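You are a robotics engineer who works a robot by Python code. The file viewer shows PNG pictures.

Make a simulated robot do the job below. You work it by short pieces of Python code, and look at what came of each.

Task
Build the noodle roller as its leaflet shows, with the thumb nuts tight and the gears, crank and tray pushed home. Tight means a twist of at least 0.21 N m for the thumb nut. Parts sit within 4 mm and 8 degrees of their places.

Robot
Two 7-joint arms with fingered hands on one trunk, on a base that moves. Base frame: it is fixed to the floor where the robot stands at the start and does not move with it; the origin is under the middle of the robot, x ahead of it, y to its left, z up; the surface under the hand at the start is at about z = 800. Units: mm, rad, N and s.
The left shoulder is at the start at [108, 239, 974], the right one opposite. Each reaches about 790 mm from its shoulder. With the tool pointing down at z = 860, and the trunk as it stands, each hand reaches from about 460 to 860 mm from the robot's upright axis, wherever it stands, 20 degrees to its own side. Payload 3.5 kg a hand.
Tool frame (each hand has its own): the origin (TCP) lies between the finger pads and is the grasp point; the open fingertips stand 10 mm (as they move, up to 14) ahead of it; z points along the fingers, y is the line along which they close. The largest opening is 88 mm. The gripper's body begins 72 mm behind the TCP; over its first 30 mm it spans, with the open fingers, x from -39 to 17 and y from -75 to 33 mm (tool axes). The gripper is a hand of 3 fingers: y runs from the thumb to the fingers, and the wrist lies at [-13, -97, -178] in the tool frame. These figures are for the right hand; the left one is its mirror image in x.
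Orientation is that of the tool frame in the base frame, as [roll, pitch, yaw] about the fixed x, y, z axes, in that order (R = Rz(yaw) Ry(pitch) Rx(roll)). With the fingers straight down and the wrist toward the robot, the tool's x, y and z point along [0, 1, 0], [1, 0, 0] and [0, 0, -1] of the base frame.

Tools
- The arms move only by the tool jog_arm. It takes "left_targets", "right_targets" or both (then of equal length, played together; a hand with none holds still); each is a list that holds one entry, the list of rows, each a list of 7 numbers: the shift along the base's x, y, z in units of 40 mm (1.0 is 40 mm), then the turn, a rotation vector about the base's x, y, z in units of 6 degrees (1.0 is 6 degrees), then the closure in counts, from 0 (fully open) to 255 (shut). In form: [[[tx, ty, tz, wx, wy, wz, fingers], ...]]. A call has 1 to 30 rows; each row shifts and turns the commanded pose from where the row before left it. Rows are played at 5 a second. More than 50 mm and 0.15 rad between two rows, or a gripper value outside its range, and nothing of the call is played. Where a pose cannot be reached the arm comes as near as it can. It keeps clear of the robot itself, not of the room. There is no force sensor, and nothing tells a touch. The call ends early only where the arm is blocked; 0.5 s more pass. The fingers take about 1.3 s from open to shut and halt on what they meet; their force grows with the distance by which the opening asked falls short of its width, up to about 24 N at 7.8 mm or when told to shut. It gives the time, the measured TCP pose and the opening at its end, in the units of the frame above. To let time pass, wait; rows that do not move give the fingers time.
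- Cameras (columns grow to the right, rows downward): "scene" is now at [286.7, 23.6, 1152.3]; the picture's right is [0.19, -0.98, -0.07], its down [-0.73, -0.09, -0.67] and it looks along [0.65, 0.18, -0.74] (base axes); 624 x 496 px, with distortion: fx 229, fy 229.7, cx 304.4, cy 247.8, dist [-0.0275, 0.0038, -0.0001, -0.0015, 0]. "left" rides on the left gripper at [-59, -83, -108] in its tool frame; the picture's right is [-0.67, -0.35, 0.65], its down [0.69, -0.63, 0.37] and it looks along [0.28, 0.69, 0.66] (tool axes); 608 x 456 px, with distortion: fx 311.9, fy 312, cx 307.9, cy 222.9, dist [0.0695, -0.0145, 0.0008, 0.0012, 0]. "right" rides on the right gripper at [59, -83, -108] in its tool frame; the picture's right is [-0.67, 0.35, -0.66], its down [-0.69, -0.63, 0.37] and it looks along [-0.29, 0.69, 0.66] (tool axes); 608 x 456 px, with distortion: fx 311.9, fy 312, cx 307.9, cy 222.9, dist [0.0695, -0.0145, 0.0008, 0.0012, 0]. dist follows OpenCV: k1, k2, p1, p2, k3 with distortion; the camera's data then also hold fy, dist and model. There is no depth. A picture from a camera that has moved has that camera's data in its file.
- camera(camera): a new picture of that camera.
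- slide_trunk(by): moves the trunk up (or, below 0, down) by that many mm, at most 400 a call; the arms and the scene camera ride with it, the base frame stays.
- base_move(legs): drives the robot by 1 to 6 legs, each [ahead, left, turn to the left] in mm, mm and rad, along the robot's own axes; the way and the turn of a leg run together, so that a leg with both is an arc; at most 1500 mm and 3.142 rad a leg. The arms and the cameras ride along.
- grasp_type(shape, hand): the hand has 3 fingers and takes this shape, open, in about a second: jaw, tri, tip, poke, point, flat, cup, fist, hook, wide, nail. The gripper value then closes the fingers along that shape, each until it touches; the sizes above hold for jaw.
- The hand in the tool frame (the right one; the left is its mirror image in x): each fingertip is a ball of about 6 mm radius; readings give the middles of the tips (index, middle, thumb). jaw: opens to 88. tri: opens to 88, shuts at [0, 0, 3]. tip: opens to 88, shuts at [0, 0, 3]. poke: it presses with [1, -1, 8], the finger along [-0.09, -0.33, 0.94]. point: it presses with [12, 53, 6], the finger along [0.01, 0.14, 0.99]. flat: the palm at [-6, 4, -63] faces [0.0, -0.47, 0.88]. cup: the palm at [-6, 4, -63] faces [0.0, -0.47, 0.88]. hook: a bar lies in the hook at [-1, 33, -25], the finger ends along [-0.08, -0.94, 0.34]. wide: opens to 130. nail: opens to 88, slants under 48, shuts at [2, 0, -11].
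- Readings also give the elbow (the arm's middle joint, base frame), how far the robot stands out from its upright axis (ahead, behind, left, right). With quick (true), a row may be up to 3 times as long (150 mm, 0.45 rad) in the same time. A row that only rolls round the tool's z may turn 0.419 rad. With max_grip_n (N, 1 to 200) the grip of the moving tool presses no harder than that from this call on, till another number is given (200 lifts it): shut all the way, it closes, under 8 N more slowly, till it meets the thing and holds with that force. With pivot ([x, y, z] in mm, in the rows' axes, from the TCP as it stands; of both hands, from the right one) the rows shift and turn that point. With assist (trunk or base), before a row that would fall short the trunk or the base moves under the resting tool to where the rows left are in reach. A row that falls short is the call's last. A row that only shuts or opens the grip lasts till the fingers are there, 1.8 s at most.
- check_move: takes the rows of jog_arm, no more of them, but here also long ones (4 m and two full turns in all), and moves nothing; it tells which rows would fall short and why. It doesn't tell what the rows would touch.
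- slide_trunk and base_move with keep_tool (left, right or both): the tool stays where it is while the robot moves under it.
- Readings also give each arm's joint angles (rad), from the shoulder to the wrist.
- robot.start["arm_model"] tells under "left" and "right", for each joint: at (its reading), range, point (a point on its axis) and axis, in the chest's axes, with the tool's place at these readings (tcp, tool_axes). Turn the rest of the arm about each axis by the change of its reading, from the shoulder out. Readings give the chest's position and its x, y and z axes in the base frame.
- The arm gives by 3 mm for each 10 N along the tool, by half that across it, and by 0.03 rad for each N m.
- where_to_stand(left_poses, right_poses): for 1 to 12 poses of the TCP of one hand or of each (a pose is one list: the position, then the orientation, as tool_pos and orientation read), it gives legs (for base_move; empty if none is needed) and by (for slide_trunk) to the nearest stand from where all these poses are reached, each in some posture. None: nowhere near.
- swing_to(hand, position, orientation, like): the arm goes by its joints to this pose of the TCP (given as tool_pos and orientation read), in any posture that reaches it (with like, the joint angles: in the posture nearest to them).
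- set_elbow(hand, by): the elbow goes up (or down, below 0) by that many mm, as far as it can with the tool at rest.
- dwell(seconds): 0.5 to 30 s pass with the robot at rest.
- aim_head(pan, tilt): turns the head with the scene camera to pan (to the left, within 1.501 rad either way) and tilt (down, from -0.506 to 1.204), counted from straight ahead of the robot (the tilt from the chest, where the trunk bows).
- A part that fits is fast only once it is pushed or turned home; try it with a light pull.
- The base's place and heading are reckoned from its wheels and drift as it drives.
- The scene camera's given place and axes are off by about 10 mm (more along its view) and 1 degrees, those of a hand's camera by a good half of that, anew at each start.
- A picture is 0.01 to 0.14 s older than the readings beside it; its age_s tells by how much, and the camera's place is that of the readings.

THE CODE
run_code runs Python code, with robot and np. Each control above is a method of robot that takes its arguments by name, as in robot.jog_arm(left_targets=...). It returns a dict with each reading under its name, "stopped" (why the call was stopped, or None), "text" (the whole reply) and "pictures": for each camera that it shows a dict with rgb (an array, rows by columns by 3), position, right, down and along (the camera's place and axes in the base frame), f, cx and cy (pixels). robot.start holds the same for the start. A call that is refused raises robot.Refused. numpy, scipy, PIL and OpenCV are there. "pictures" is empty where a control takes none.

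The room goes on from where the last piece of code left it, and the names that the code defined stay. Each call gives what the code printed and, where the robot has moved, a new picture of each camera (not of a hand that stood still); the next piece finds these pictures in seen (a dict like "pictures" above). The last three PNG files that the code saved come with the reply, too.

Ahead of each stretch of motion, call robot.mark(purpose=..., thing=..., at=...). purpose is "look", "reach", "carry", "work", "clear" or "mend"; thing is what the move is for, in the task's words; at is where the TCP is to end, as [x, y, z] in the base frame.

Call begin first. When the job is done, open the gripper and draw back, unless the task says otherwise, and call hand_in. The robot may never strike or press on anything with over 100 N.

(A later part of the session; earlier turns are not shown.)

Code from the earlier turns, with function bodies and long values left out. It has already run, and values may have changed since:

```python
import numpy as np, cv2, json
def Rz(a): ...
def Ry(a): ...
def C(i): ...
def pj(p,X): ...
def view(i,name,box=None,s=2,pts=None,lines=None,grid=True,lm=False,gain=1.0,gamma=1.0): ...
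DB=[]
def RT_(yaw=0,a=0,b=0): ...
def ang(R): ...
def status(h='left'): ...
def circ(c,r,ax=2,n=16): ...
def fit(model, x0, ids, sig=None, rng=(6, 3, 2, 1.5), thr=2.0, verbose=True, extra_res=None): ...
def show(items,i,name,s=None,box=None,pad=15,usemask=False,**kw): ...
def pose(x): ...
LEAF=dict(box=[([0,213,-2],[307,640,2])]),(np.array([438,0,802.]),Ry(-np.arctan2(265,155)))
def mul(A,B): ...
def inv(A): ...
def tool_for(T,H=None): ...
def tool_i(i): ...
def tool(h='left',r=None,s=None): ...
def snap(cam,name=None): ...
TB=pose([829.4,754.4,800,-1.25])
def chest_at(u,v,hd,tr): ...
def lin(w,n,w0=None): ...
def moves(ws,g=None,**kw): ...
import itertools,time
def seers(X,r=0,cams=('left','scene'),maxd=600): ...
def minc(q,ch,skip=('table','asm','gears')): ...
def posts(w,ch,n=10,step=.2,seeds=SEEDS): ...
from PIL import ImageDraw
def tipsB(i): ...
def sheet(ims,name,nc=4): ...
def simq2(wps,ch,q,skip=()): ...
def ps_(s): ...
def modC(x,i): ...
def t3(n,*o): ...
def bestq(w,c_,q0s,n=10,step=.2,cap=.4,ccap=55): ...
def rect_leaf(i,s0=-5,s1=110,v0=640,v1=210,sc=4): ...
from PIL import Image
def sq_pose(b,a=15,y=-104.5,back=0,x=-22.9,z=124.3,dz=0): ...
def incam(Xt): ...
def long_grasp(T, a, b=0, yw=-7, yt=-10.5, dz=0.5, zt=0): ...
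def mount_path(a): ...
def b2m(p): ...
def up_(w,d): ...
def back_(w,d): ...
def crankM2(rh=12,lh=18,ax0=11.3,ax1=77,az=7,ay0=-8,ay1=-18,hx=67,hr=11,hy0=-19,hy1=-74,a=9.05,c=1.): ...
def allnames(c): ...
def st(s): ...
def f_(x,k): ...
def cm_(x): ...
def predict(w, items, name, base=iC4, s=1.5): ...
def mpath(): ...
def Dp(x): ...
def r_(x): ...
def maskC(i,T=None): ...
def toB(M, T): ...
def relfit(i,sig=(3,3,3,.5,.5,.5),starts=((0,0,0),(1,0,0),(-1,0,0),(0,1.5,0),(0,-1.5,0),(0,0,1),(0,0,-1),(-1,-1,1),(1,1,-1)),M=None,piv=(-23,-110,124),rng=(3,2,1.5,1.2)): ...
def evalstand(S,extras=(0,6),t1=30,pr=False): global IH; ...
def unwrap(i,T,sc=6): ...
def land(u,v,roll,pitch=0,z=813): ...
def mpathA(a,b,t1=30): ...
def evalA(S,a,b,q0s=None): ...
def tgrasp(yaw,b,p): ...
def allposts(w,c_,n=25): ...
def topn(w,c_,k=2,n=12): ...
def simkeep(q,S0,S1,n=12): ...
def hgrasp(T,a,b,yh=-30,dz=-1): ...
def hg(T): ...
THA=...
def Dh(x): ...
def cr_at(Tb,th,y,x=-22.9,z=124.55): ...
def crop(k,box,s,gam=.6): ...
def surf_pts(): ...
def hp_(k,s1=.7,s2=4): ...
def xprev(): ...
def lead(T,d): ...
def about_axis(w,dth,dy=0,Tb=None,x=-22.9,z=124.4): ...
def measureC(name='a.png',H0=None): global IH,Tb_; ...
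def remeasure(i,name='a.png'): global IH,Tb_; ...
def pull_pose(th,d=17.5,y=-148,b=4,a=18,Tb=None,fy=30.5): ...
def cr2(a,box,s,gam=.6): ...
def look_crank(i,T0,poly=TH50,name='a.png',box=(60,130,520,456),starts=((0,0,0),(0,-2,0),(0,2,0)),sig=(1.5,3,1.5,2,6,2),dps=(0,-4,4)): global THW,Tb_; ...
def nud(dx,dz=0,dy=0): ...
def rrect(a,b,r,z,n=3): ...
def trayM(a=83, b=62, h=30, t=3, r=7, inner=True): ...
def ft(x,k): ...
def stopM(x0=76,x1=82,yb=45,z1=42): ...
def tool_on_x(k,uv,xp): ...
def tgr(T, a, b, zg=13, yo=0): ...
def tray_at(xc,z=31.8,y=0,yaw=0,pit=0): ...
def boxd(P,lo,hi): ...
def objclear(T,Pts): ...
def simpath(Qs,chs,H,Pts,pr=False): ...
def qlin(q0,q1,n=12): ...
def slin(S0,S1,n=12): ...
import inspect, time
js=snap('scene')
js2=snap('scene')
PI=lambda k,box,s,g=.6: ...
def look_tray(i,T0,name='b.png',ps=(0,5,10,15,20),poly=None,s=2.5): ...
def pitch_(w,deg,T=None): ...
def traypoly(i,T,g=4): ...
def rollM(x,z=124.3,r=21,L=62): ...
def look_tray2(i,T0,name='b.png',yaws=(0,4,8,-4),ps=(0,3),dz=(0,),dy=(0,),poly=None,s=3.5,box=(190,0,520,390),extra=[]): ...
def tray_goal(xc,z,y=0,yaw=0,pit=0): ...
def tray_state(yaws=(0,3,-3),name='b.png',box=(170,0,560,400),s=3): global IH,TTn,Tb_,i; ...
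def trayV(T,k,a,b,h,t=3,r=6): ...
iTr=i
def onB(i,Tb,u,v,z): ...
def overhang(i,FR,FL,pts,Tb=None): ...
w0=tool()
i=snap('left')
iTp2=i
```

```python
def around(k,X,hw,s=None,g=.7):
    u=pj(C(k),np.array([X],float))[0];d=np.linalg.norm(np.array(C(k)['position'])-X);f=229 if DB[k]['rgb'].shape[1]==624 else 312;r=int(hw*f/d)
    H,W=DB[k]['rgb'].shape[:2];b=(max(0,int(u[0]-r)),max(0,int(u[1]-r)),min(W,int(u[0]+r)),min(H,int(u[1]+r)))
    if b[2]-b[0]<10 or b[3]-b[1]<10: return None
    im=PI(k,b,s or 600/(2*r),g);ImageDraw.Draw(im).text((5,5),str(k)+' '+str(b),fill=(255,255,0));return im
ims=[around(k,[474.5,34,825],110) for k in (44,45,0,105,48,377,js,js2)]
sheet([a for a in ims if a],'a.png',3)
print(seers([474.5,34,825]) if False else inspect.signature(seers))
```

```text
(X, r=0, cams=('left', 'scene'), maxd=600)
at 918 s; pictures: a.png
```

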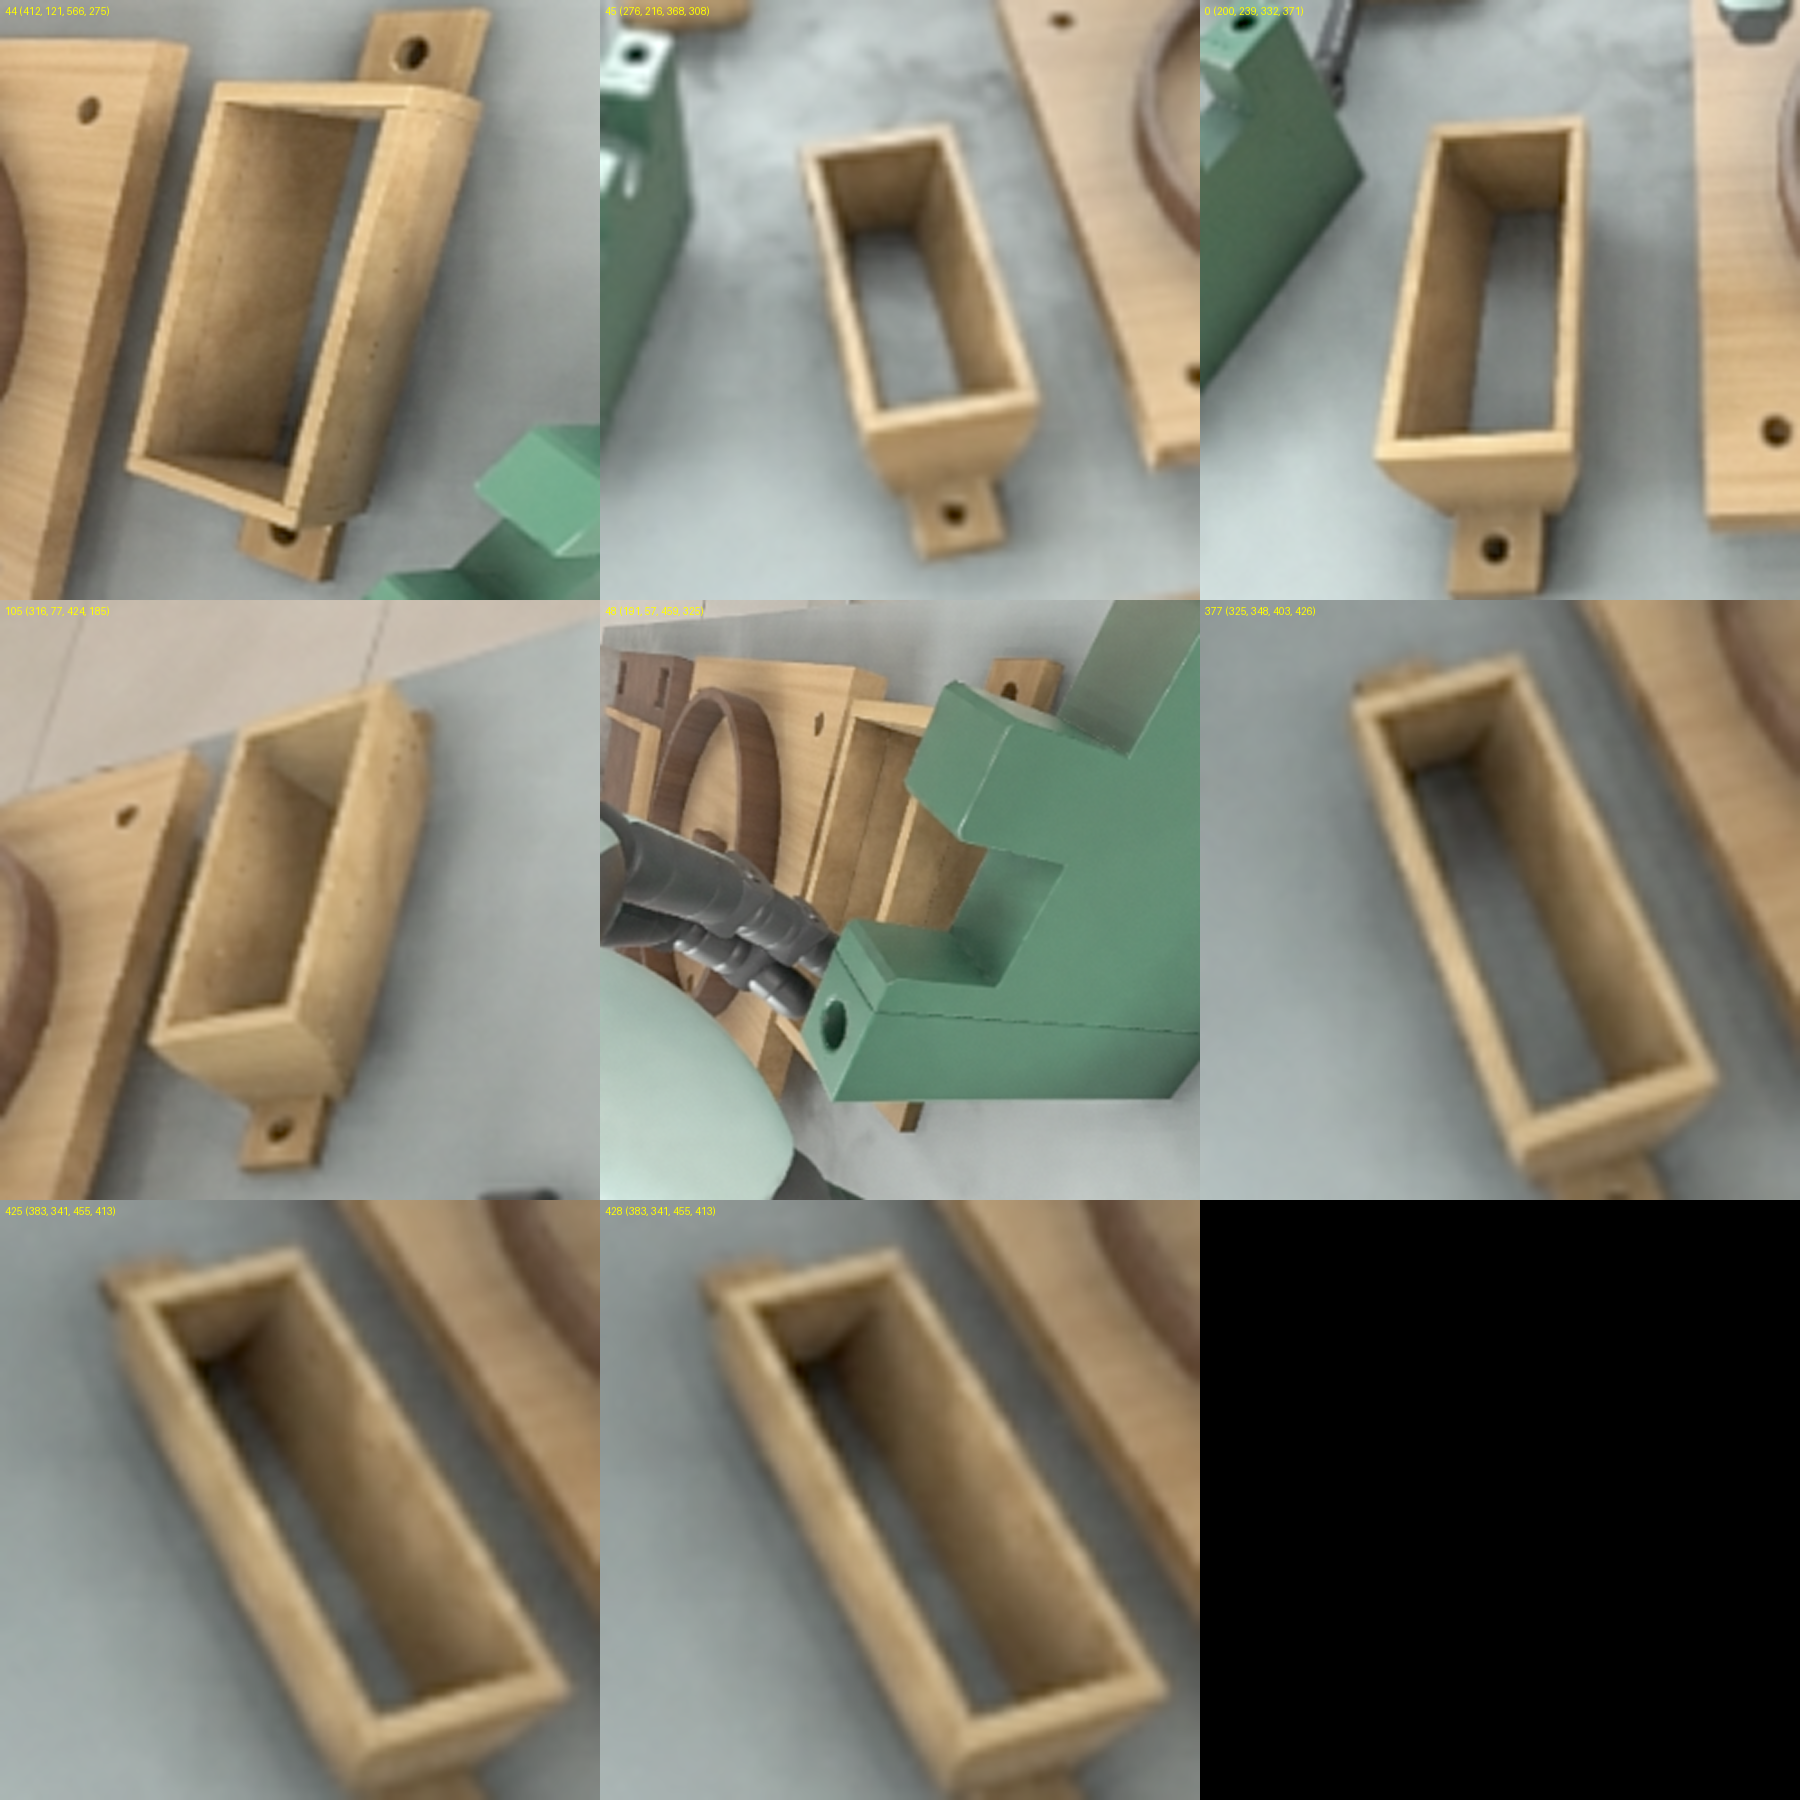

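```python
def hopM(a=61,b=29,h=49,hb=13,b0=19,t=5,ew=15,ee=88,et=9,hp=75,hr=5,eb=0):
    L=lambda *P:[np.array([P[k],P[k+1]],float) for k in range(len(P)-1)]
    E=L([-a,-b,h],[a,-b,h],[a,b,h],[-a,b,h],[-a,-b,h])+L([-a+t,-b+t,h],[a-t,-b+t,h],[a-t,b-t,h],[-a+t,b-t,h],[-a+t,-b+t,h])
    for sx in(1,-1):
        for sy in(1,-1):
            E+=L([sx*a,sy*b,h],[sx*a,sy*b,h-hb],[sx*a,sy*b0,0])
            E+=L([sx*a,sy*ew,et],[sx*ee,sy*ew,et],[sx*ee,sy*ew,eb],[sx*a,sy*ew,eb])
        E+=L([sx*ee,-ew,et],[sx*ee,ew,et])+L([sx*ee,-ew,eb],[sx*ee,ew,eb])+circ([sx*hp,0,et],hr,2,14)
    for sy in(1,-1): E+=L([-a,sy*b0,0],[a,sy*b0,0])
    n=5;bx=[([-a+.3,-b+.3,h-hb],[a-.3,b-.3,h-.3])]+[([-a+.3,-(b0+(b-b0)*k/n)+.3,(h-hb)*k/n+.3*(k==0)],[a-.3,b0+(b-b0)*k/n-.3,(h-hb)*(k+1)/n]) for k in range(n)]+[([-ee+.3,-ew+.3,eb+.3],[ee-.3,ew-.3,et-.3])]
    return dict(E=E,box=bx,cyl=[])
TH0=pose([474.5,34,800,1,0,0]);HM=hopM()
ims=[]
for k in (44,105,0,45):
    show([(HM,TH0)],k,'t.png');ims.append(Image.open('t.png').copy())
sheet(ims,'a.png',2)
```

```text
at 918 s; pictures: t.png, a.png
```

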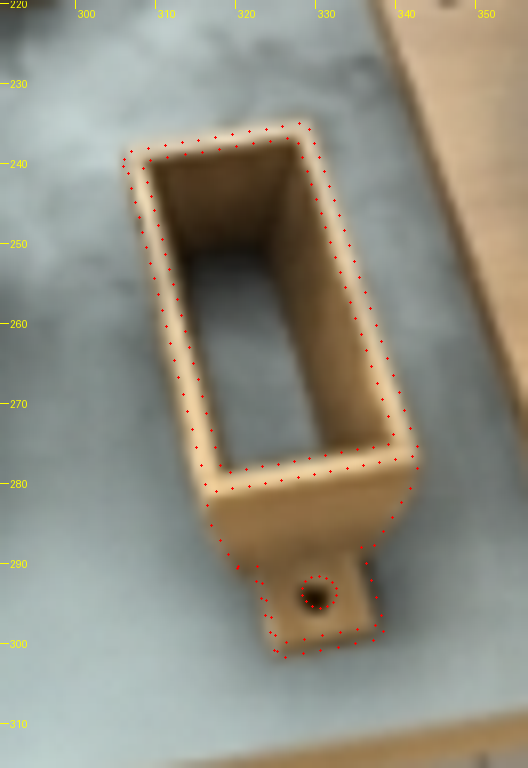

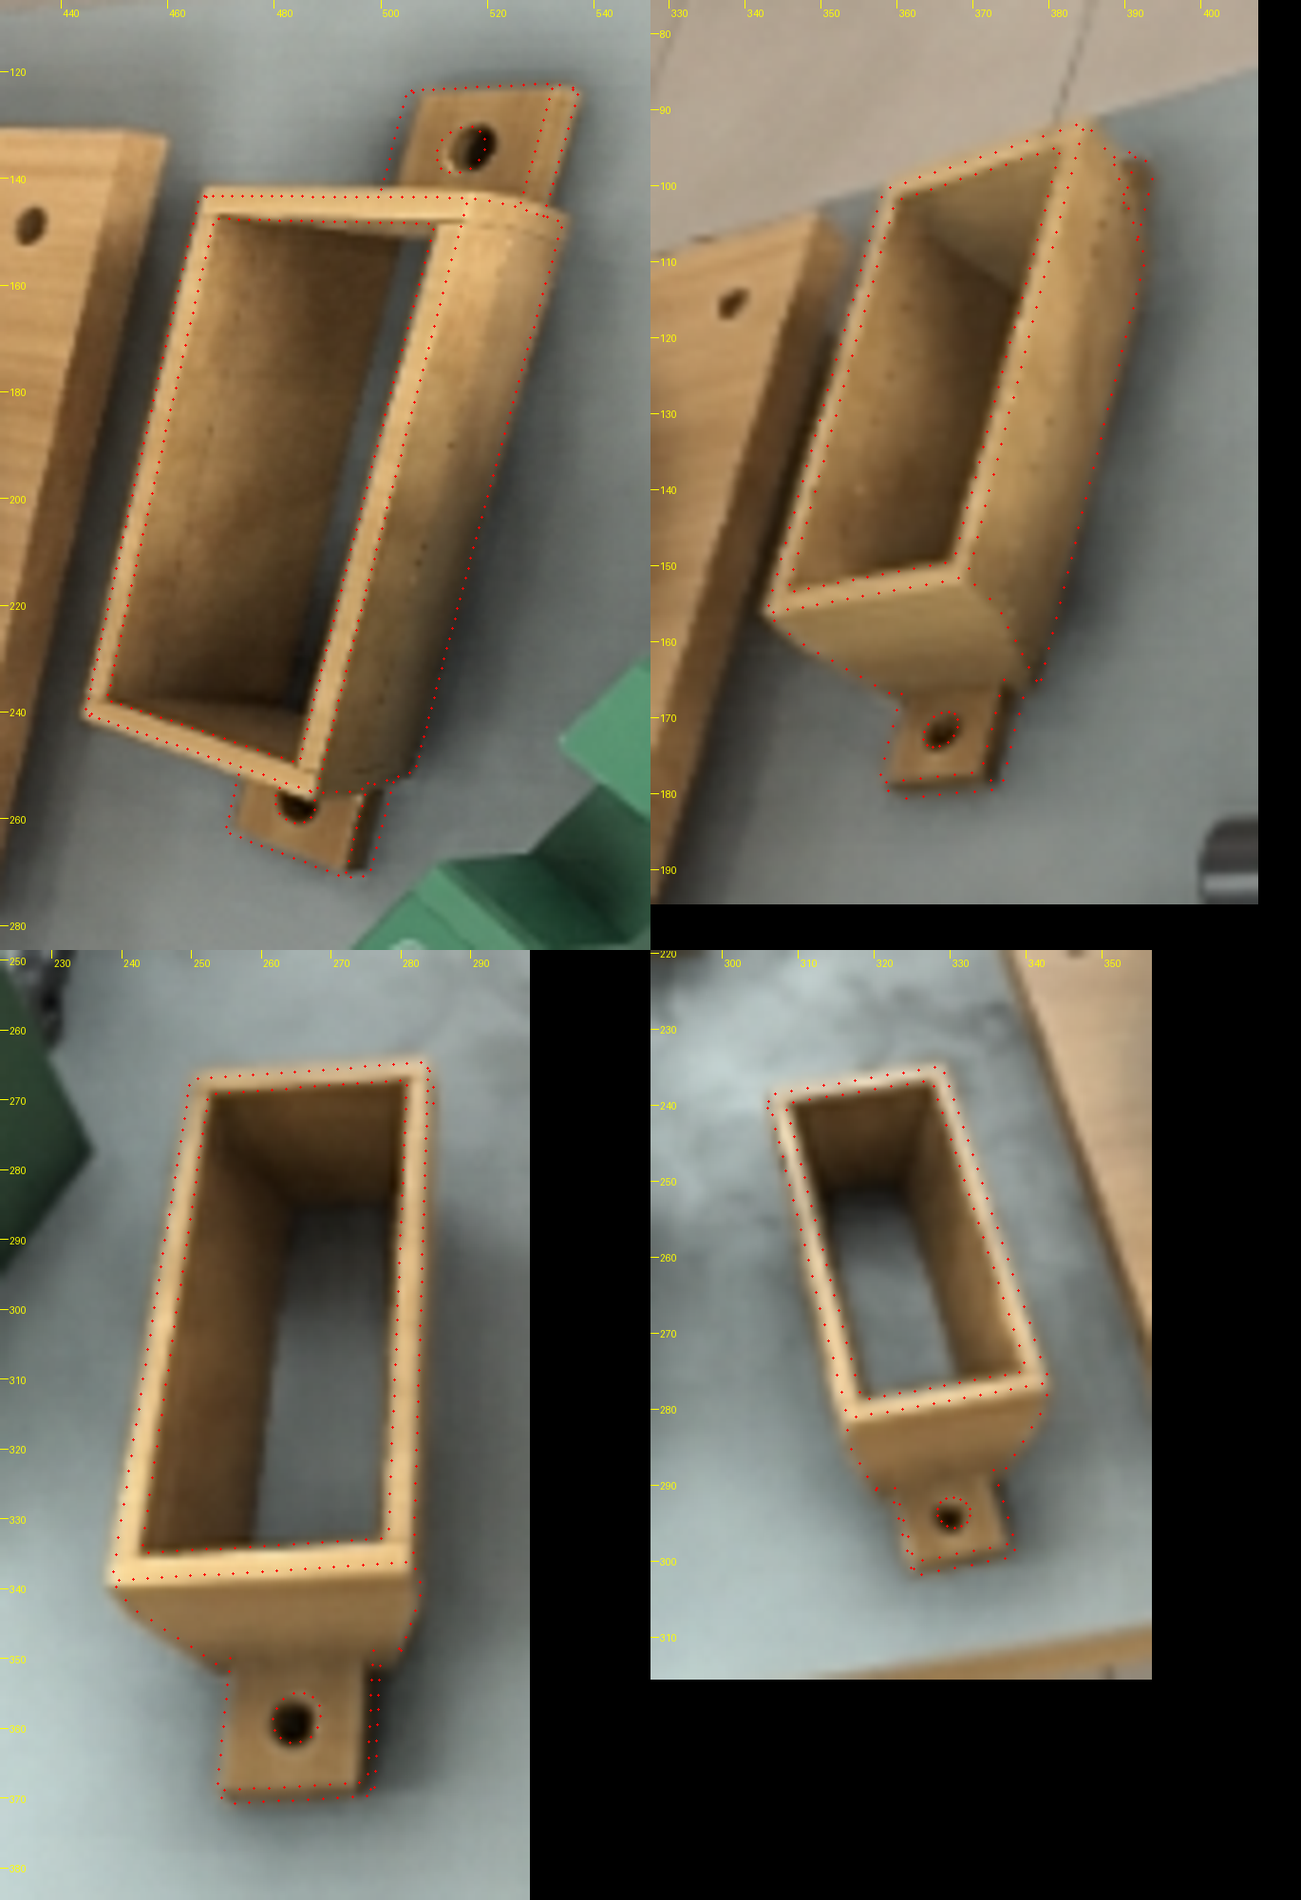

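```python
x0=np.array([474.5,34,1,62,29,49,13,19,5.5,13.5,88,8,75,4.7]);sg=np.array([3,3,2,2,2,2,4,3,1,2,2,2,.7,.7])
x=fit(lambda x,k:(hopM(*x[3:]),pose([x[0],x[1],800,x[2],0,0])),x0,[44,105,0,45,377],rng=(3,2,1.5,1.2),verbose=True,extra_res=lambda x:(x-x0)/sg)
print(x.round(2));HX=x.copy();HM=hopM(*x[3:]);TH0=pose([x[0],x[1],800,x[2],0,0])
ims=[]
for k in (44,105,0,45):
    show([(HM,TH0)],k,'t.png');ims.append(Image.open('t.png').copy())
sheet(ims[:2],'a.png',2)
```

```text
fit [474.3   34.29   0.34  62.37  29.3   49.35  13.47  19.     5.51  14.04  87.55   7.24  75.42   4.38] n [315, 183, 192, 121, 140] med 0.15 sd [0.08 0.07 0.07 0.1  0.08 0.12 1.8  0.17 0.1  0.15 0.16 0.25 0.21 0.15]
[474.3   34.29   0.34  62.37  29.3   49.35  13.47  19.     5.51  14.04  87.55   7.24  75.42   4.38]
at 918 s; pictures: t.png, a.png
```

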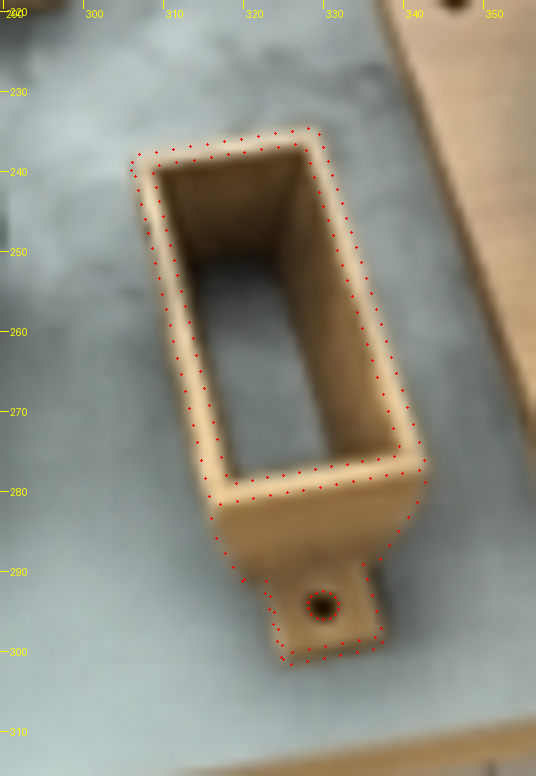

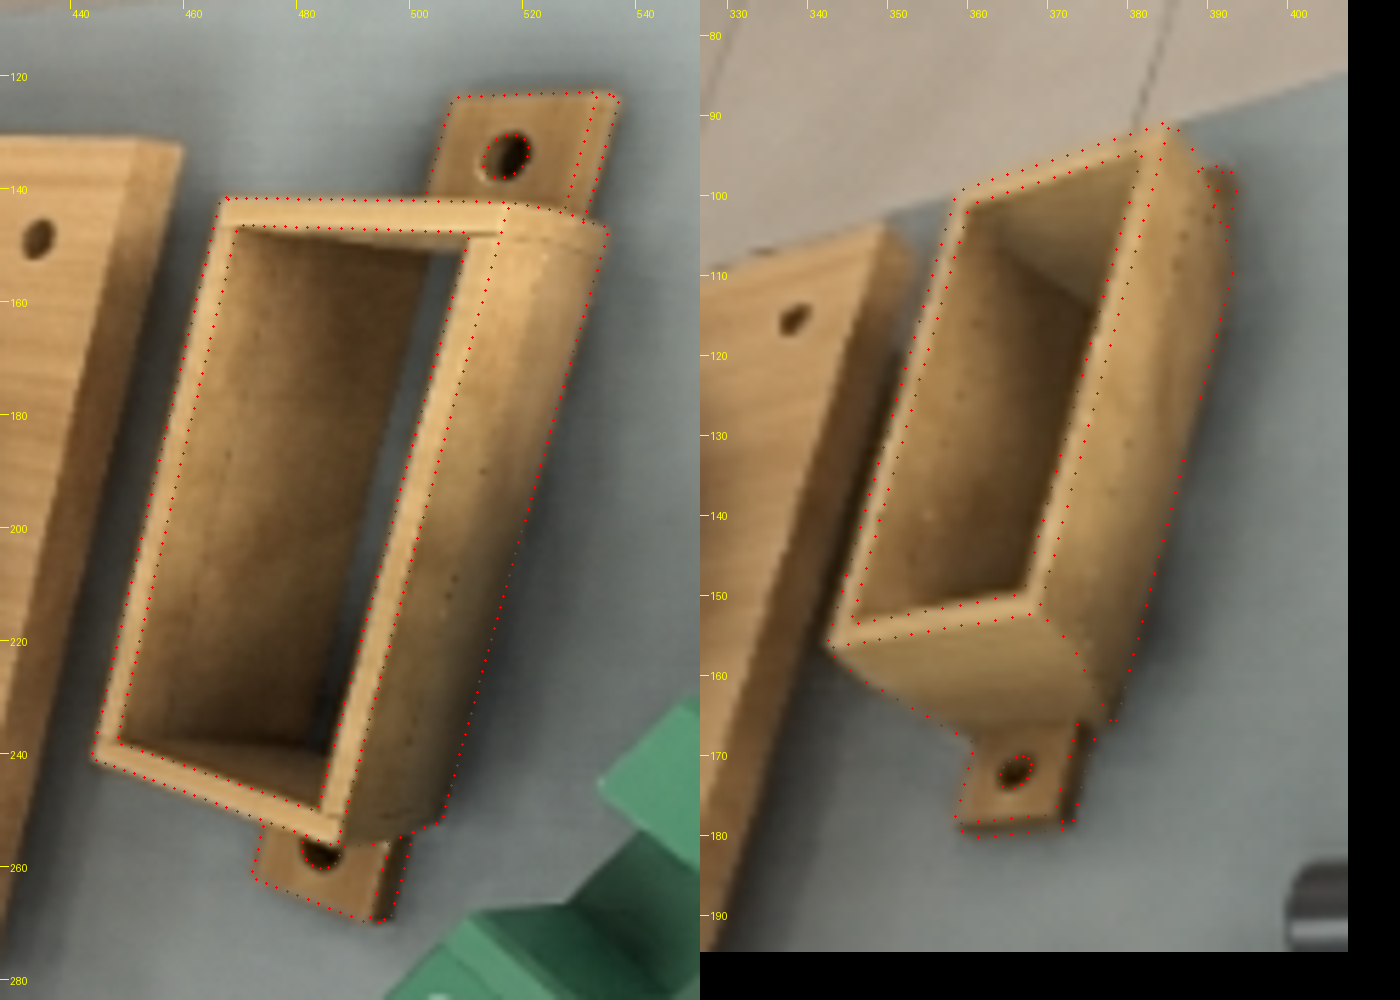

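```python
def hgr(T,a,b,zg=40,xo=0):
    R=Rz(np.radians(-90))@Ry(np.radians(b))@RT_(0,a,0);return mul(T,(np.array([xo,0,zg])-R@[1,0,3],R))
def hop_at(z=146.9,x=.3,y=0,yaw=0,Tb=None): return mul(Tb or TB,pose([x,y,z,90+yaw,0,0]))
HPT=np.array([[x_,y_,z_] for x_ in(-87,-62,0,62,87) for y_,z_ in((-14,0),(14,0))]+[[x_,y_,49] for x_ in(-62,0,62) for y_ in(-29,29)],float)
w=hgr(TH0,0,-10);print(w[0],ang(w[1]));Hh=mul(inv(w),TH0);print(tool_for(hop_at(),Hh)[0],ang(tool_for(hop_at(),Hh)[1]))
res=[];t0=time.time()
seeds=[[.5,.8,-1,1.8,.5,-1,1],[1.2,.8,-1.8,1.8,1,-1,.5],[.2,.5,-.5,1.9,1.8,-1,-.5]]
for (a_,b_) in ((0,-5),(10,-5),(0,-15)):
  w=hgr(TH0,a_,b_);Hh=mul(inv(w),TH0)
  for S in itertools.product((120,170),(260,360,460),(-15,-30,-42),(-289,)) if 'itertools' in globals() else []:
    pass
import itertools
for (a_,b_) in ((0,-5),(12,-5)):
  w=hgr(TH0,a_,b_);Hh=mul(inv(w),TH0)
  for S in itertools.product((110,170),(260,360,460),(-15,-30,-42),(-289,)):
    c_=chest_at(*S)
    B=[b for b in posts(w,c_,n=6,step=.3,seeds=seeds) if b[2]>.15 and minc(b[0],c_)>25]
    if not B: print(a_,b_,S,'none');continue
    b=max(B,key=lambda b:min(b[2],.45)+min(abs(b[0][5]),.7))
    print(a_,b_,S,len(B),b[0].round(2),round(b[2],2),minc(b[0],c_),'q6 range',round(min(x[0][5] for x in B),2),round(max(x[0][5] for x in B),2))
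print(time.time()-t0)
```

```text
[473.3   34.81 842.95] [-89.66  -0.   -10.  ]
[829.16 753.41 989.85] [ -1.25   0.   -10.  ]
0 -5 (110, 260, -15, -289) 11 [ 1.09  0.33 -1.32  1.49  1.2  -0.81  0.31] 0.73 29 q6 range -1.53 -0.22
0 -5 (110, 260, -30, -289) 3 [ 0.43  0.18 -0.54  1.74  1.   -1.44  0.1 ] 0.58 31 q6 range -1.57 -0.45
0 -5 (110, 260, -42, -289) 1 [ 0.22  0.18 -0.31  1.93  0.95 -1.56  0.1 ] 0.58 32 q6 range -1.56 -1.56
0 -5 (110, 360, -15, -289) 9 [ 1.19 -0.03 -1.27  0.98  1.35 -0.77  0.08] 0.37 34 q6 range -1.13 -0.2
0 -5 (110, 360, -30, -289) 7 [ 0.81  0.16 -0.84  1.35  1.   -1.12  0.24] 0.56 26 q6 range -1.42 -0.27
0 -5 (110, 360, -42, -289) 3 [ 0.5   0.1  -0.42  1.58  0.85 -1.4   0.16] 0.5 28 q6 range -1.49 -0.46
0 -5 (110, 460, -15, -289) none
0 -5 (110, 460, -30, -289) 9 [ 1.24 -0.09 -1.15  0.64  1.36 -0.71  0.02] 0.31 36 q6 range -0.94 -0.33
0 -5 (110, 460, -42, -289) 8 [ 0.91  0.11 -0.73  1.08  0.94 -1.03  0.25] 0.51 27 q6 range -1.24 -0.17
0 -5 (170, 260, -15, -289) 3 [ 0.54  0.02 -0.82  1.64  0.95 -1.39  0.13] 0.43 30 q6 range -1.51 -0.44
0 -5 (170, 260, -30, -289) 2 [ 0.29  0.07 -0.59  1.86  0.85 -1.53  0.15] 0.47 28 q6 range -1.62 -1.53
0 -5 (170, 260, -42, -289) 1 [ 0.09  0.03 -0.38  2.03  0.79 -1.61  0.11] 0.43 31 q6 range -1.61 -1.61
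0 -5 (170, 360, -15, -289) 6 [ 0.96 -0.1  -1.09  1.19  1.02 -1.02  0.25] 0.3 27 q6 range -1.14 -0.21
0 -5 (170, 360, -30, -289) 1 [ 0.49 -0.19 -0.53  1.47  0.7  -1.41  0.07] 0.21 32 q6 range -1.41 -1.41
0 -5 (170, 360, -42, -289) 1 [ 0.32 -0.19 -0.32  1.68  0.63 -1.52  0.04] 0.21 33 q6 range -1.52 -1.52
0 -5 (170, 460, -15, -289) none
0 -5 (170, 460, -30, -289) 8 [ 1.27 -0.05 -1.37  0.88  1.19 -0.69  0.46] 0.35 27 q6 range -0.99 -0.19
0 -5 (170, 460, -42, -289) 2 [ 0.68 -0.22 -0.35  1.2   0.58 -1.25  0.11] 0.18 30 q6 range -1.25 -0.37
12 -5 (110, 260, -15, -289) 11 [ 1.01  0.3  -1.3   1.59  0.85 -0.95  0.49] 0.71 44 q6 range -1.44 -0.52
12 -5 (110, 260, -30, -289) 5 [ 1.41  0.59 -1.85  1.84  0.5  -0.8   1.41] 0.67 42 q6 range -1.49 -0.76
12 -5 (110, 260, -42, -289) 3 [ 1.42  0.8  -1.96  2.02  0.37 -0.94  1.71] 0.49 32 q6 range -1.51 -0.94
12 -5 (110, 360, -15, -289) 9 [ 1.28 -0.   -1.48  1.12  0.98 -0.72  0.49] 0.4 61 q6 range -1.11 -0.28
12 -5 (110, 360, -30, -289) 8 [ 1.28  0.34 -1.56  1.45  0.78 -0.81  0.95] 0.74 28 q6 range -1.3 -0.56
12 -5 (110, 360, -42, -289) 5 [ 1.43  0.57 -1.83  1.67  0.6  -0.82  1.47] 0.74 40 q6 range -1.41 -0.76
12 -5 (110, 460, -15, -289) none
12 -5 (110, 460, -30, -289) 8 [ 1.31 -0.05 -1.41  0.8   1.03 -0.68  0.47] 0.35 62 q6 range -0.91 -0.22
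12 -5 (110, 460, -42, -289) 10 [ 1.06  0.23 -1.13  1.17  0.78 -0.95  0.64] 0.63 26 q6 range -1.17 -0.47
12 -5 (170, 260, -15, -289) 5 [ 1.51  0.24 -1.87  1.73  0.57 -0.8   1.38] 0.64 41 q6 range -1.44 -0.74
12 -5 (170, 260, -30, -289) 3 [ 1.53  0.45 -1.98  1.94  0.46 -0.99  1.75] 0.57 26 q6 range -1.51 -0.99
12 -5 (170, 260, -42, -289) 2 [ 0.1   0.13 -0.56  2.08  0.53 -1.5   0.2 ] 0.44 34 q6 range -1.52 -1.5
12 -5 (170, 360, -15, -289) 8 [ 1.35 -0.03 -1.61  1.28  0.83 -0.79  0.87] 0.38 37 q6 range -1.16 -0.49
12 -5 (170, 360, -30, -289) 4 [ 1.52  0.23 -1.85  1.55  0.67 -0.83  1.47] 0.63 37 q6 range -1.35 -0.75
12 -5 (170, 360, -42, -289) 3 [ 1.56  0.42 -1.97  1.75  0.59 -0.95  1.78] 0.6 31 q6 range -1.43 -0.95
12 -5 (170, 460, -15, -289) none
12 -5 (170, 460, -30, -289) 8 [ 1.38 -0.07 -1.58  0.96  0.93 -0.74  0.86] 0.33 48 q6 range -1.03 -0.39
12 -5 (170, 460, -42, -289) 3 [ 1.54  0.18 -1.88  1.26  0.82 -0.73  1.42] 0.59 49 q6 range -1.22 -0.64
2.198434829711914
at 918 s; pictures: none, as the robot has not moved
```

```python
def hpath(w,Hh,kind=0):
    R0_=w[1];Rf=lambda d:Rz(np.radians(d))@R0_;wf=tool_for(hop_at(),Hh);P=lambda *a:np.array(a,float)
    if kind==0: return [up_(w,(0,0,60)),(P(520,60,1060),Rf(10)),(P(640,250,1135),Rf(40)),(P(780,600,1090),Rf(75)),up_(wf,(0,0,50)),wf]
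    if kind==1: return [up_(w,(0,0,60)),(P(620,40,1000),Rf(15)),(P(780,250,1040),Rf(55)),(P(820,560,1050),Rf(80)),up_(wf,(0,0,50)),wf]
res=[];t0=time.time()
for (a_,b_) in ((10,-5),(0,-5)):
  w=hgr(TH0,a_,b_);Hh=mul(inv(w),TH0)
  for S in itertools.product((140,170),(360,420,470),(-22,-32),(-289,)):
    c_=chest_at(*S)
    B=[b for b in posts(w,c_,n=6,step=.3,seeds=seeds) if b[2]>.25 and minc(b[0],c_)>35 and b[0][5]<-.6]
    for b in B[:3]:
      for kind in (0,1):
        s=simq2(hpath(w,Hh,kind),c_,b[0]);q6=max(q[5] for q in s['Q'])
        res.append((a_,b_,S,kind,b[0],s,q6))
print(time.time()-t0,len(res))
f=lambda r:min(r[5]['mar'],.35)+min(-r[6],.6)+min([v for k,v in r[5]['cl'].items() if k not in('table','asm','gears')]+[50])/100-r[5]['err']
res.sort(key=lambda r:-f(r))
for r in res[:14]: print(r[:4],r[4].round(2),'q6',round(r[6],2),ps_(r[5]))
```

```text
6.803471326828003 44
(10, -5, (140, 420, -32, -289), 1) [ 1.46  0.15 -1.74  1.22  0.88 -0.66  1.08] q6 -0.64 err 0.0 mar 0.47 j3 tv 2.5 {'leaf': 32, 'table': 36, 'asm': 30} q [1.6, 1.89, -2.1, 1.65, 1.14, -0.64, 1.24] elb [485.0, 823.0, 1304.0]
(10, -5, (140, 470, -32, -289), 1) [ 1.29 -0.05 -1.38  0.86  0.98 -0.73  0.57] q6 -0.75 err 0.0 mar 0.37 j2 tv 2.6 {'leaf': 32, 'table': 36, 'asm': 30} q [0.91, 1.82, -1.28, 1.73, 1.15, -0.85, 1.36] elb [497.0, 870.0, 1285.0]
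(10, -5, (140, 470, -32, -289), 1) [ 1.4  -0.04 -1.59  0.86  1.08 -0.62  0.69] q6 -0.64 err 0.0 mar 0.38 j2 tv 2.5 {'leaf': 32, 'table': 36, 'asm': 30} q [1.33, 1.83, -1.75, 1.73, 1.12, -0.81, 1.39] elb [500.0, 864.0, 1296.0]
(10, -5, (140, 470, -32, -289), 0) [ 1.29 -0.05 -1.38  0.86  0.98 -0.73  0.57] q6 -0.75 err 0.0 mar 0.37 j2 tv 2.6 {'leaf': 31, 'table': 36, 'asm': 30} q [0.94, 1.83, -1.32, 1.73, 1.15, -0.85, 1.36] elb [497.0, 870.0, 1286.0]
(10, -5, (140, 470, -32, -289), 0) [ 1.4  -0.04 -1.59  0.86  1.08 -0.62  0.69] q6 -0.64 err 0.0 mar 0.38 j2 tv 2.5 {'leaf': 31, 'table': 36, 'asm': 30} q [1.36, 1.83, -1.78, 1.73, 1.12, -0.8, 1.39] elb [500.0, 864.0, 1297.0]
(10, -5, (140, 420, -32, -289), 0) [ 1.46  0.15 -1.74  1.22  0.88 -0.66  1.08] q6 -0.64 err 0.0 mar 0.34 j4 tv 2.4 {'leaf': 31, 'table': 36, 'asm': 30} q [1.63, 1.88, -2.13, 1.65, 1.14, -0.64, 1.24] elb [485.0, 823.0, 1304.0]
(10, -5, (140, 470, -32, -289), 0) [ 1.18 -0.08 -1.17  0.85  0.88 -0.82  0.46] q6 -0.85 err 0.0 mar 0.33 j2 tv 2.9 {'leaf': 31, 'table': 36, 'asm': 30} q [0.25, 1.74, -0.51, 1.7, 1.19, -0.97, 1.29] elb [489.0, 883.0, 1254.0]
(10, -5, (140, 470, -32, -289), 1) [ 1.18 -0.08 -1.17  0.85  0.88 -0.82  0.46] q6 -0.85 err 0.0 mar 0.33 j2 tv 2.6 {'leaf': 30, 'table': 36, 'asm': 30} q [0.31, 1.76, -0.59, 1.7, 1.19, -0.95, 1.3] elb [490.0, 881.0, 1260.0]
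(10, -5, (140, 420, -22, -289), 1) [ 1.16 -0.11 -1.23  0.96  0.91 -0.84  0.41] q6 -0.86 err 0.0 mar 0.3 j2 tv 2.3 {'leaf': 32, 'table': 36, 'asm': 30} q [0.59, 1.49, -0.63, 1.52, 1.22, -1.07, 1.01] elb [460.0, 858.0, 1200.0]
(10, -5, (140, 420, -22, -289), 0) [ 1.16 -0.11 -1.23  0.96  0.91 -0.84  0.41] q6 -0.86 err 0.0 mar 0.3 j2 tv 2.4 {'leaf': 31, 'table': 36, 'asm': 30} q [0.54, 1.45, -0.54, 1.52, 1.21, -1.11, 0.99] elb [458.0, 859.0, 1188.0]
(10, -5, (140, 360, -22, -289), 0) [ 1.46  0.13 -1.75  1.34  0.83 -0.65  1.05] q6 -0.53 err 0.0 mar 0.42 j4 tv 2.4 {'leaf': 31, 'table': 36, 'asm': 30} q [1.56, 1.66, -2.03, 1.43, 1.35, -0.53, 0.94] elb [468.0, 781.0, 1294.0]
(10, -5, (140, 360, -22, -289), 1) [ 1.46  0.13 -1.75  1.34  0.83 -0.65  1.05] q6 -0.52 err 0.0 mar 0.49 j3 tv 2.4 {'leaf': 32, 'table': 36, 'asm': 30} q [1.58, 1.65, -2.07, 1.43, 1.35, -0.52, 0.95] elb [469.0, 780.0, 1296.0]
(10, -5, (170, 470, -32, -289), 1) [ 1.38 -0.06 -1.58  0.93  0.98 -0.7   0.82] q6 -0.72 err 0.1 mar 0.36 j2 tv 2.6 {'leaf': 32, 'table': 36, 'asm': 30} q [1.27, 1.9, -1.7, 1.87, 1.06, -0.85, 1.49] elb [512.0, 876.0, 1303.0]
(10, -5, (140, 420, -22, -289), 1) [ 1.41 -0.08 -1.63  0.96  1.06 -0.62  0.66] q6 -0.63 err 0.1 mar 0.34 j2 tv 2.4 {'leaf': 32, 'table': 36, 'asm': 30} q [1.37, 1.62, -1.71, 1.54, 1.23, -0.75, 1.17] elb [477.0, 838.0, 1279.0]
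at 918 s; pictures: none, as the robot has not moved
```

```python
sc_ids=[k for k in range(250,len(DB)) if DB[k]['rgb'].shape[1]==624]
for k in sc_ids: print(k,np.round(C(k)['position']),round(DB[k]['rd'].get('time',0)) if 'rd' in DB[k] else '',end=' | ')
print()
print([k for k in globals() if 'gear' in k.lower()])
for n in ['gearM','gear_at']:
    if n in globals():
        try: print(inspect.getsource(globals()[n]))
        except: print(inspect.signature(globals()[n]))
```

```text
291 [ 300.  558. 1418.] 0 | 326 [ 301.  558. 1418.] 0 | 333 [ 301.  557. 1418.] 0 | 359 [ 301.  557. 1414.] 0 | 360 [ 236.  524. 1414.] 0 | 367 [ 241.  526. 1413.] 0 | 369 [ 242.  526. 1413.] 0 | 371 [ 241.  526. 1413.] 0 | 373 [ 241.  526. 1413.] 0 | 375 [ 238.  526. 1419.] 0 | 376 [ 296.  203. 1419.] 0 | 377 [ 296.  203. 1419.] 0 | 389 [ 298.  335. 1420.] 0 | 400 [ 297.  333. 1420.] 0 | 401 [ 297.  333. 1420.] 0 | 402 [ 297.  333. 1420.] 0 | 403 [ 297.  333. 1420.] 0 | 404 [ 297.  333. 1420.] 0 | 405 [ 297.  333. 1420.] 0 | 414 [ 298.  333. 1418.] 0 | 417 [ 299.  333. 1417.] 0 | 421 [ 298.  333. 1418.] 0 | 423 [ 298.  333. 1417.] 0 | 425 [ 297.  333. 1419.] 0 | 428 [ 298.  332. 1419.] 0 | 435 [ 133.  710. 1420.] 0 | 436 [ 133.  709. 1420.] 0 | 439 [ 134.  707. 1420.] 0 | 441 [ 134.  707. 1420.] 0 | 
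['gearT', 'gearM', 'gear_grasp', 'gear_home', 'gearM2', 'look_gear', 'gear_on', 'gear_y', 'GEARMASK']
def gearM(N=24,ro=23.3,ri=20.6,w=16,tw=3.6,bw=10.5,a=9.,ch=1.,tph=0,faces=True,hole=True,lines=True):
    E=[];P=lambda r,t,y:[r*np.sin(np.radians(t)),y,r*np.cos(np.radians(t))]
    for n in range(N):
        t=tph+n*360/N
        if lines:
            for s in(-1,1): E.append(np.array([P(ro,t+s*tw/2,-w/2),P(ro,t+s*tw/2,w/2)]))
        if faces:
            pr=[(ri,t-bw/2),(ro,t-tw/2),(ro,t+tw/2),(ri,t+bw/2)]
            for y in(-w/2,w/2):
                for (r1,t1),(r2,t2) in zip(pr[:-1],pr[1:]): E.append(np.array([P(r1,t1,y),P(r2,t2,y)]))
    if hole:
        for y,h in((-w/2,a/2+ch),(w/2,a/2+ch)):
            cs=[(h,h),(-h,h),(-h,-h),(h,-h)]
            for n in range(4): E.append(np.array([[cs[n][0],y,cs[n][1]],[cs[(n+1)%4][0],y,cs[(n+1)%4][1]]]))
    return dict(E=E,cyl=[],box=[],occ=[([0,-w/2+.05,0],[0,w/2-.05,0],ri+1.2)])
at 918 s; pictures: none, as the robot has not moved
```

```python
def gearC(y0=91,y1=107,x=-22.8,r=23): return dict(E=circ([x,y0,124.3],r,1,36)+circ([x,y1,124.3],r,1,36),cyl=[],box=[])
ims=[]
for k in (439,441,373,375):
    u=pj(C(k),(TB[0]+TB[1]@[-22,100,124])[None])[0];b=(int(u[0]-16),int(u[1]-16),int(u[0]+16),int(u[1]+16))
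    ims.append(PI(k,b,14,.5))
    im=PI(k,b,14,.5);d=ImageDraw.Draw(im)
    for y_,c in ((92,(0,255,255)),(108,(255,255,0))):
        for t_ in np.radians(np.arange(100,300,6)):
            p=pj(C(k),(TB[0]+TB[1]@[-22.8+23*np.cos(t_),y_,124.3+23*np.sin(t_)])[None])[0];p=(p+.5-b[:2])*14;d.ellipse([p[0]-1,p[1]-1,p[0]+1,p[1]+1],fill=c)
    ims.append(im)
sheet(ims,'a.png',4)
```

```text
at 918 s; pictures: a.png
```

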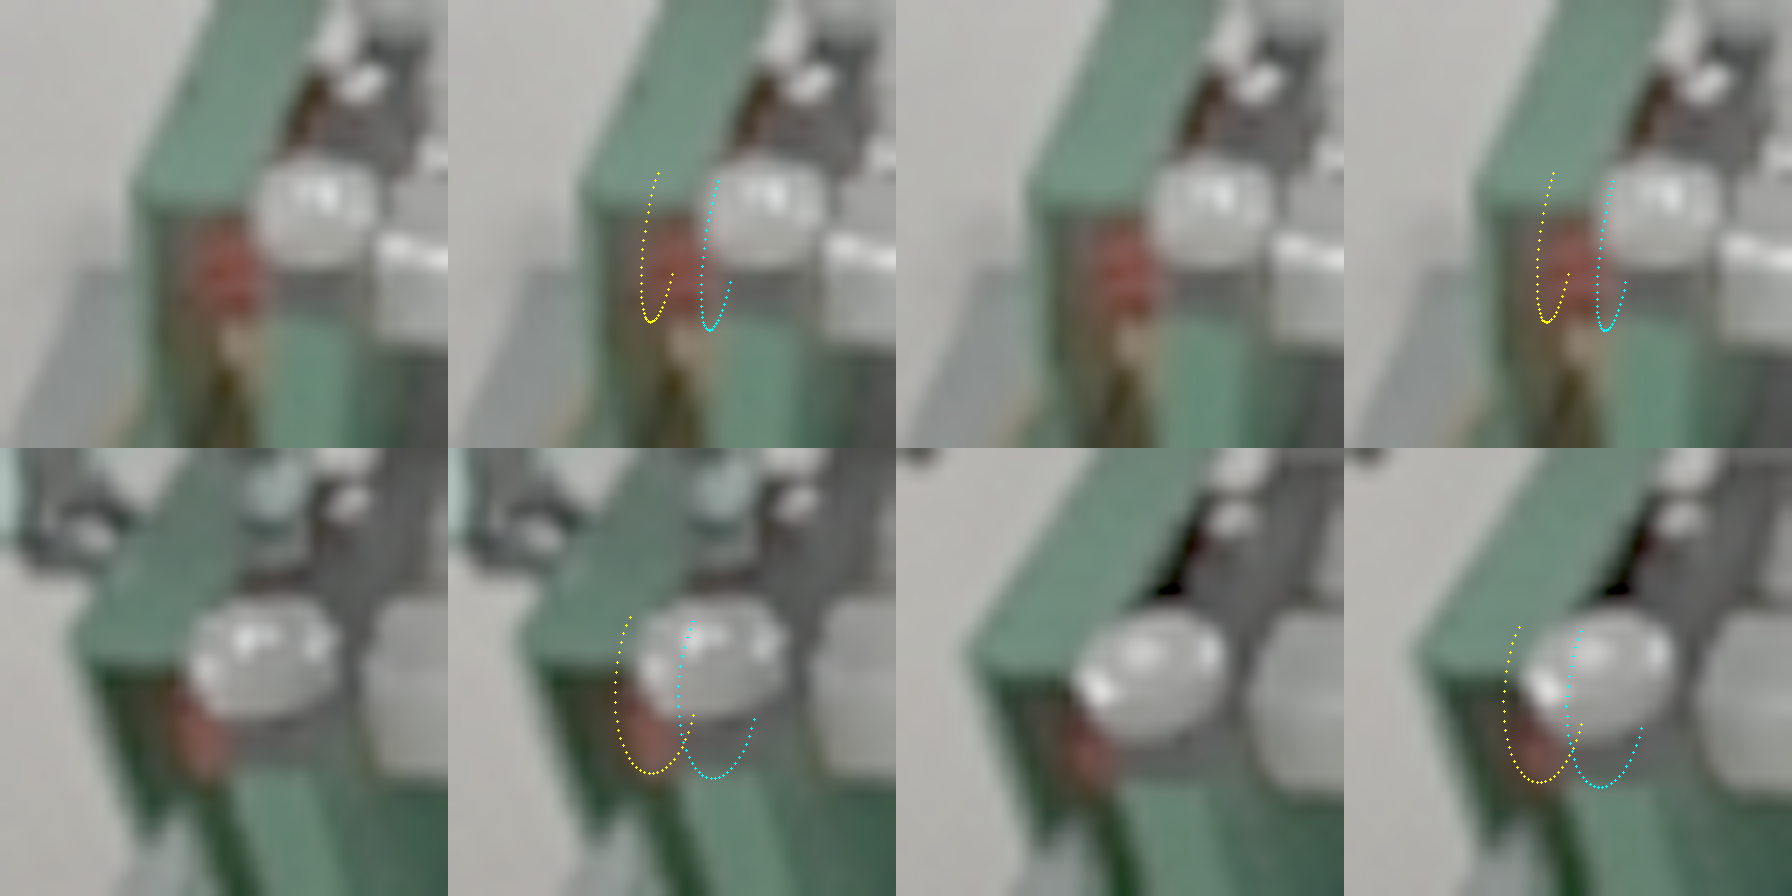

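```python
iref=iTp2;wref=tool_i(iref);mk=np.zeros((456,608),np.uint8);cv2.fillPoly(mk,[np.array(THA,np.int32)],255)
def campos(w): return w[0]+w[1]@(wref[1].T@(np.array(C(iref)['position'])-wref[0]))
def proj_from(w,X):
    D=mul(wref,inv(w));return pj(C(iref),D[0]+np.atleast_2d(X)@D[1].T)
Gp=np.array([TB[0]+TB[1]@p for p in ([-46,92,124],[-46,108,124],[-35,100,104],[-35,100,144],[-66,85,124],[-92,0,45])])
for yaw in (-10,-25,-40,-55):
  for b_ in (-29,-15):
    for P in ((620,800,930),(580,810,950),(540,800,960),(600,840,930)):
        w=(np.array(P,float),RT_(yaw,4,b_));U=proj_from(w,Gp);ok=[0<=u[0]<600 and 0<=u[1]<450 and mk[int(u[1]),int(u[0])]==0 for u in U]
        cb=TB[1].T@(campos(w)-TB[0])
        if all(ok[:3]): print(yaw,b_,P,'cam',cb.round(),U[0].round(),ok)
```

```text
-55 -29 (620, 800, 930) cam [-333.  105.  178.] [185. 383.] [np.True_, np.True_, np.True_, np.True_, np.True_, np.False_]
-55 -29 (580, 810, 950) cam [-373.  114.  198.] [202. 380.] [np.True_, np.True_, np.True_, np.True_, np.True_, np.False_]
-55 -29 (540, 800, 960) cam [-413.  103.  208.] [195. 395.] [np.True_, np.True_, np.True_, np.True_, np.True_, np.False_]
-55 -15 (620, 800, 930) cam [-325.   91.  206.] [171. 371.] [np.True_, np.True_, np.True_, np.True_, np.True_, np.True_]
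-55 -15 (580, 810, 950) cam [-365.  100.  226.] [184. 362.] [np.True_, np.True_, np.True_, np.True_, np.True_, np.True_]
-55 -15 (540, 800, 960) cam [-405.   89.  236.] [177. 374.] [np.True_, np.True_, np.True_, np.True_, np.True_, np.False_]
at 918 s; pictures: none, as the robot has not moved
```

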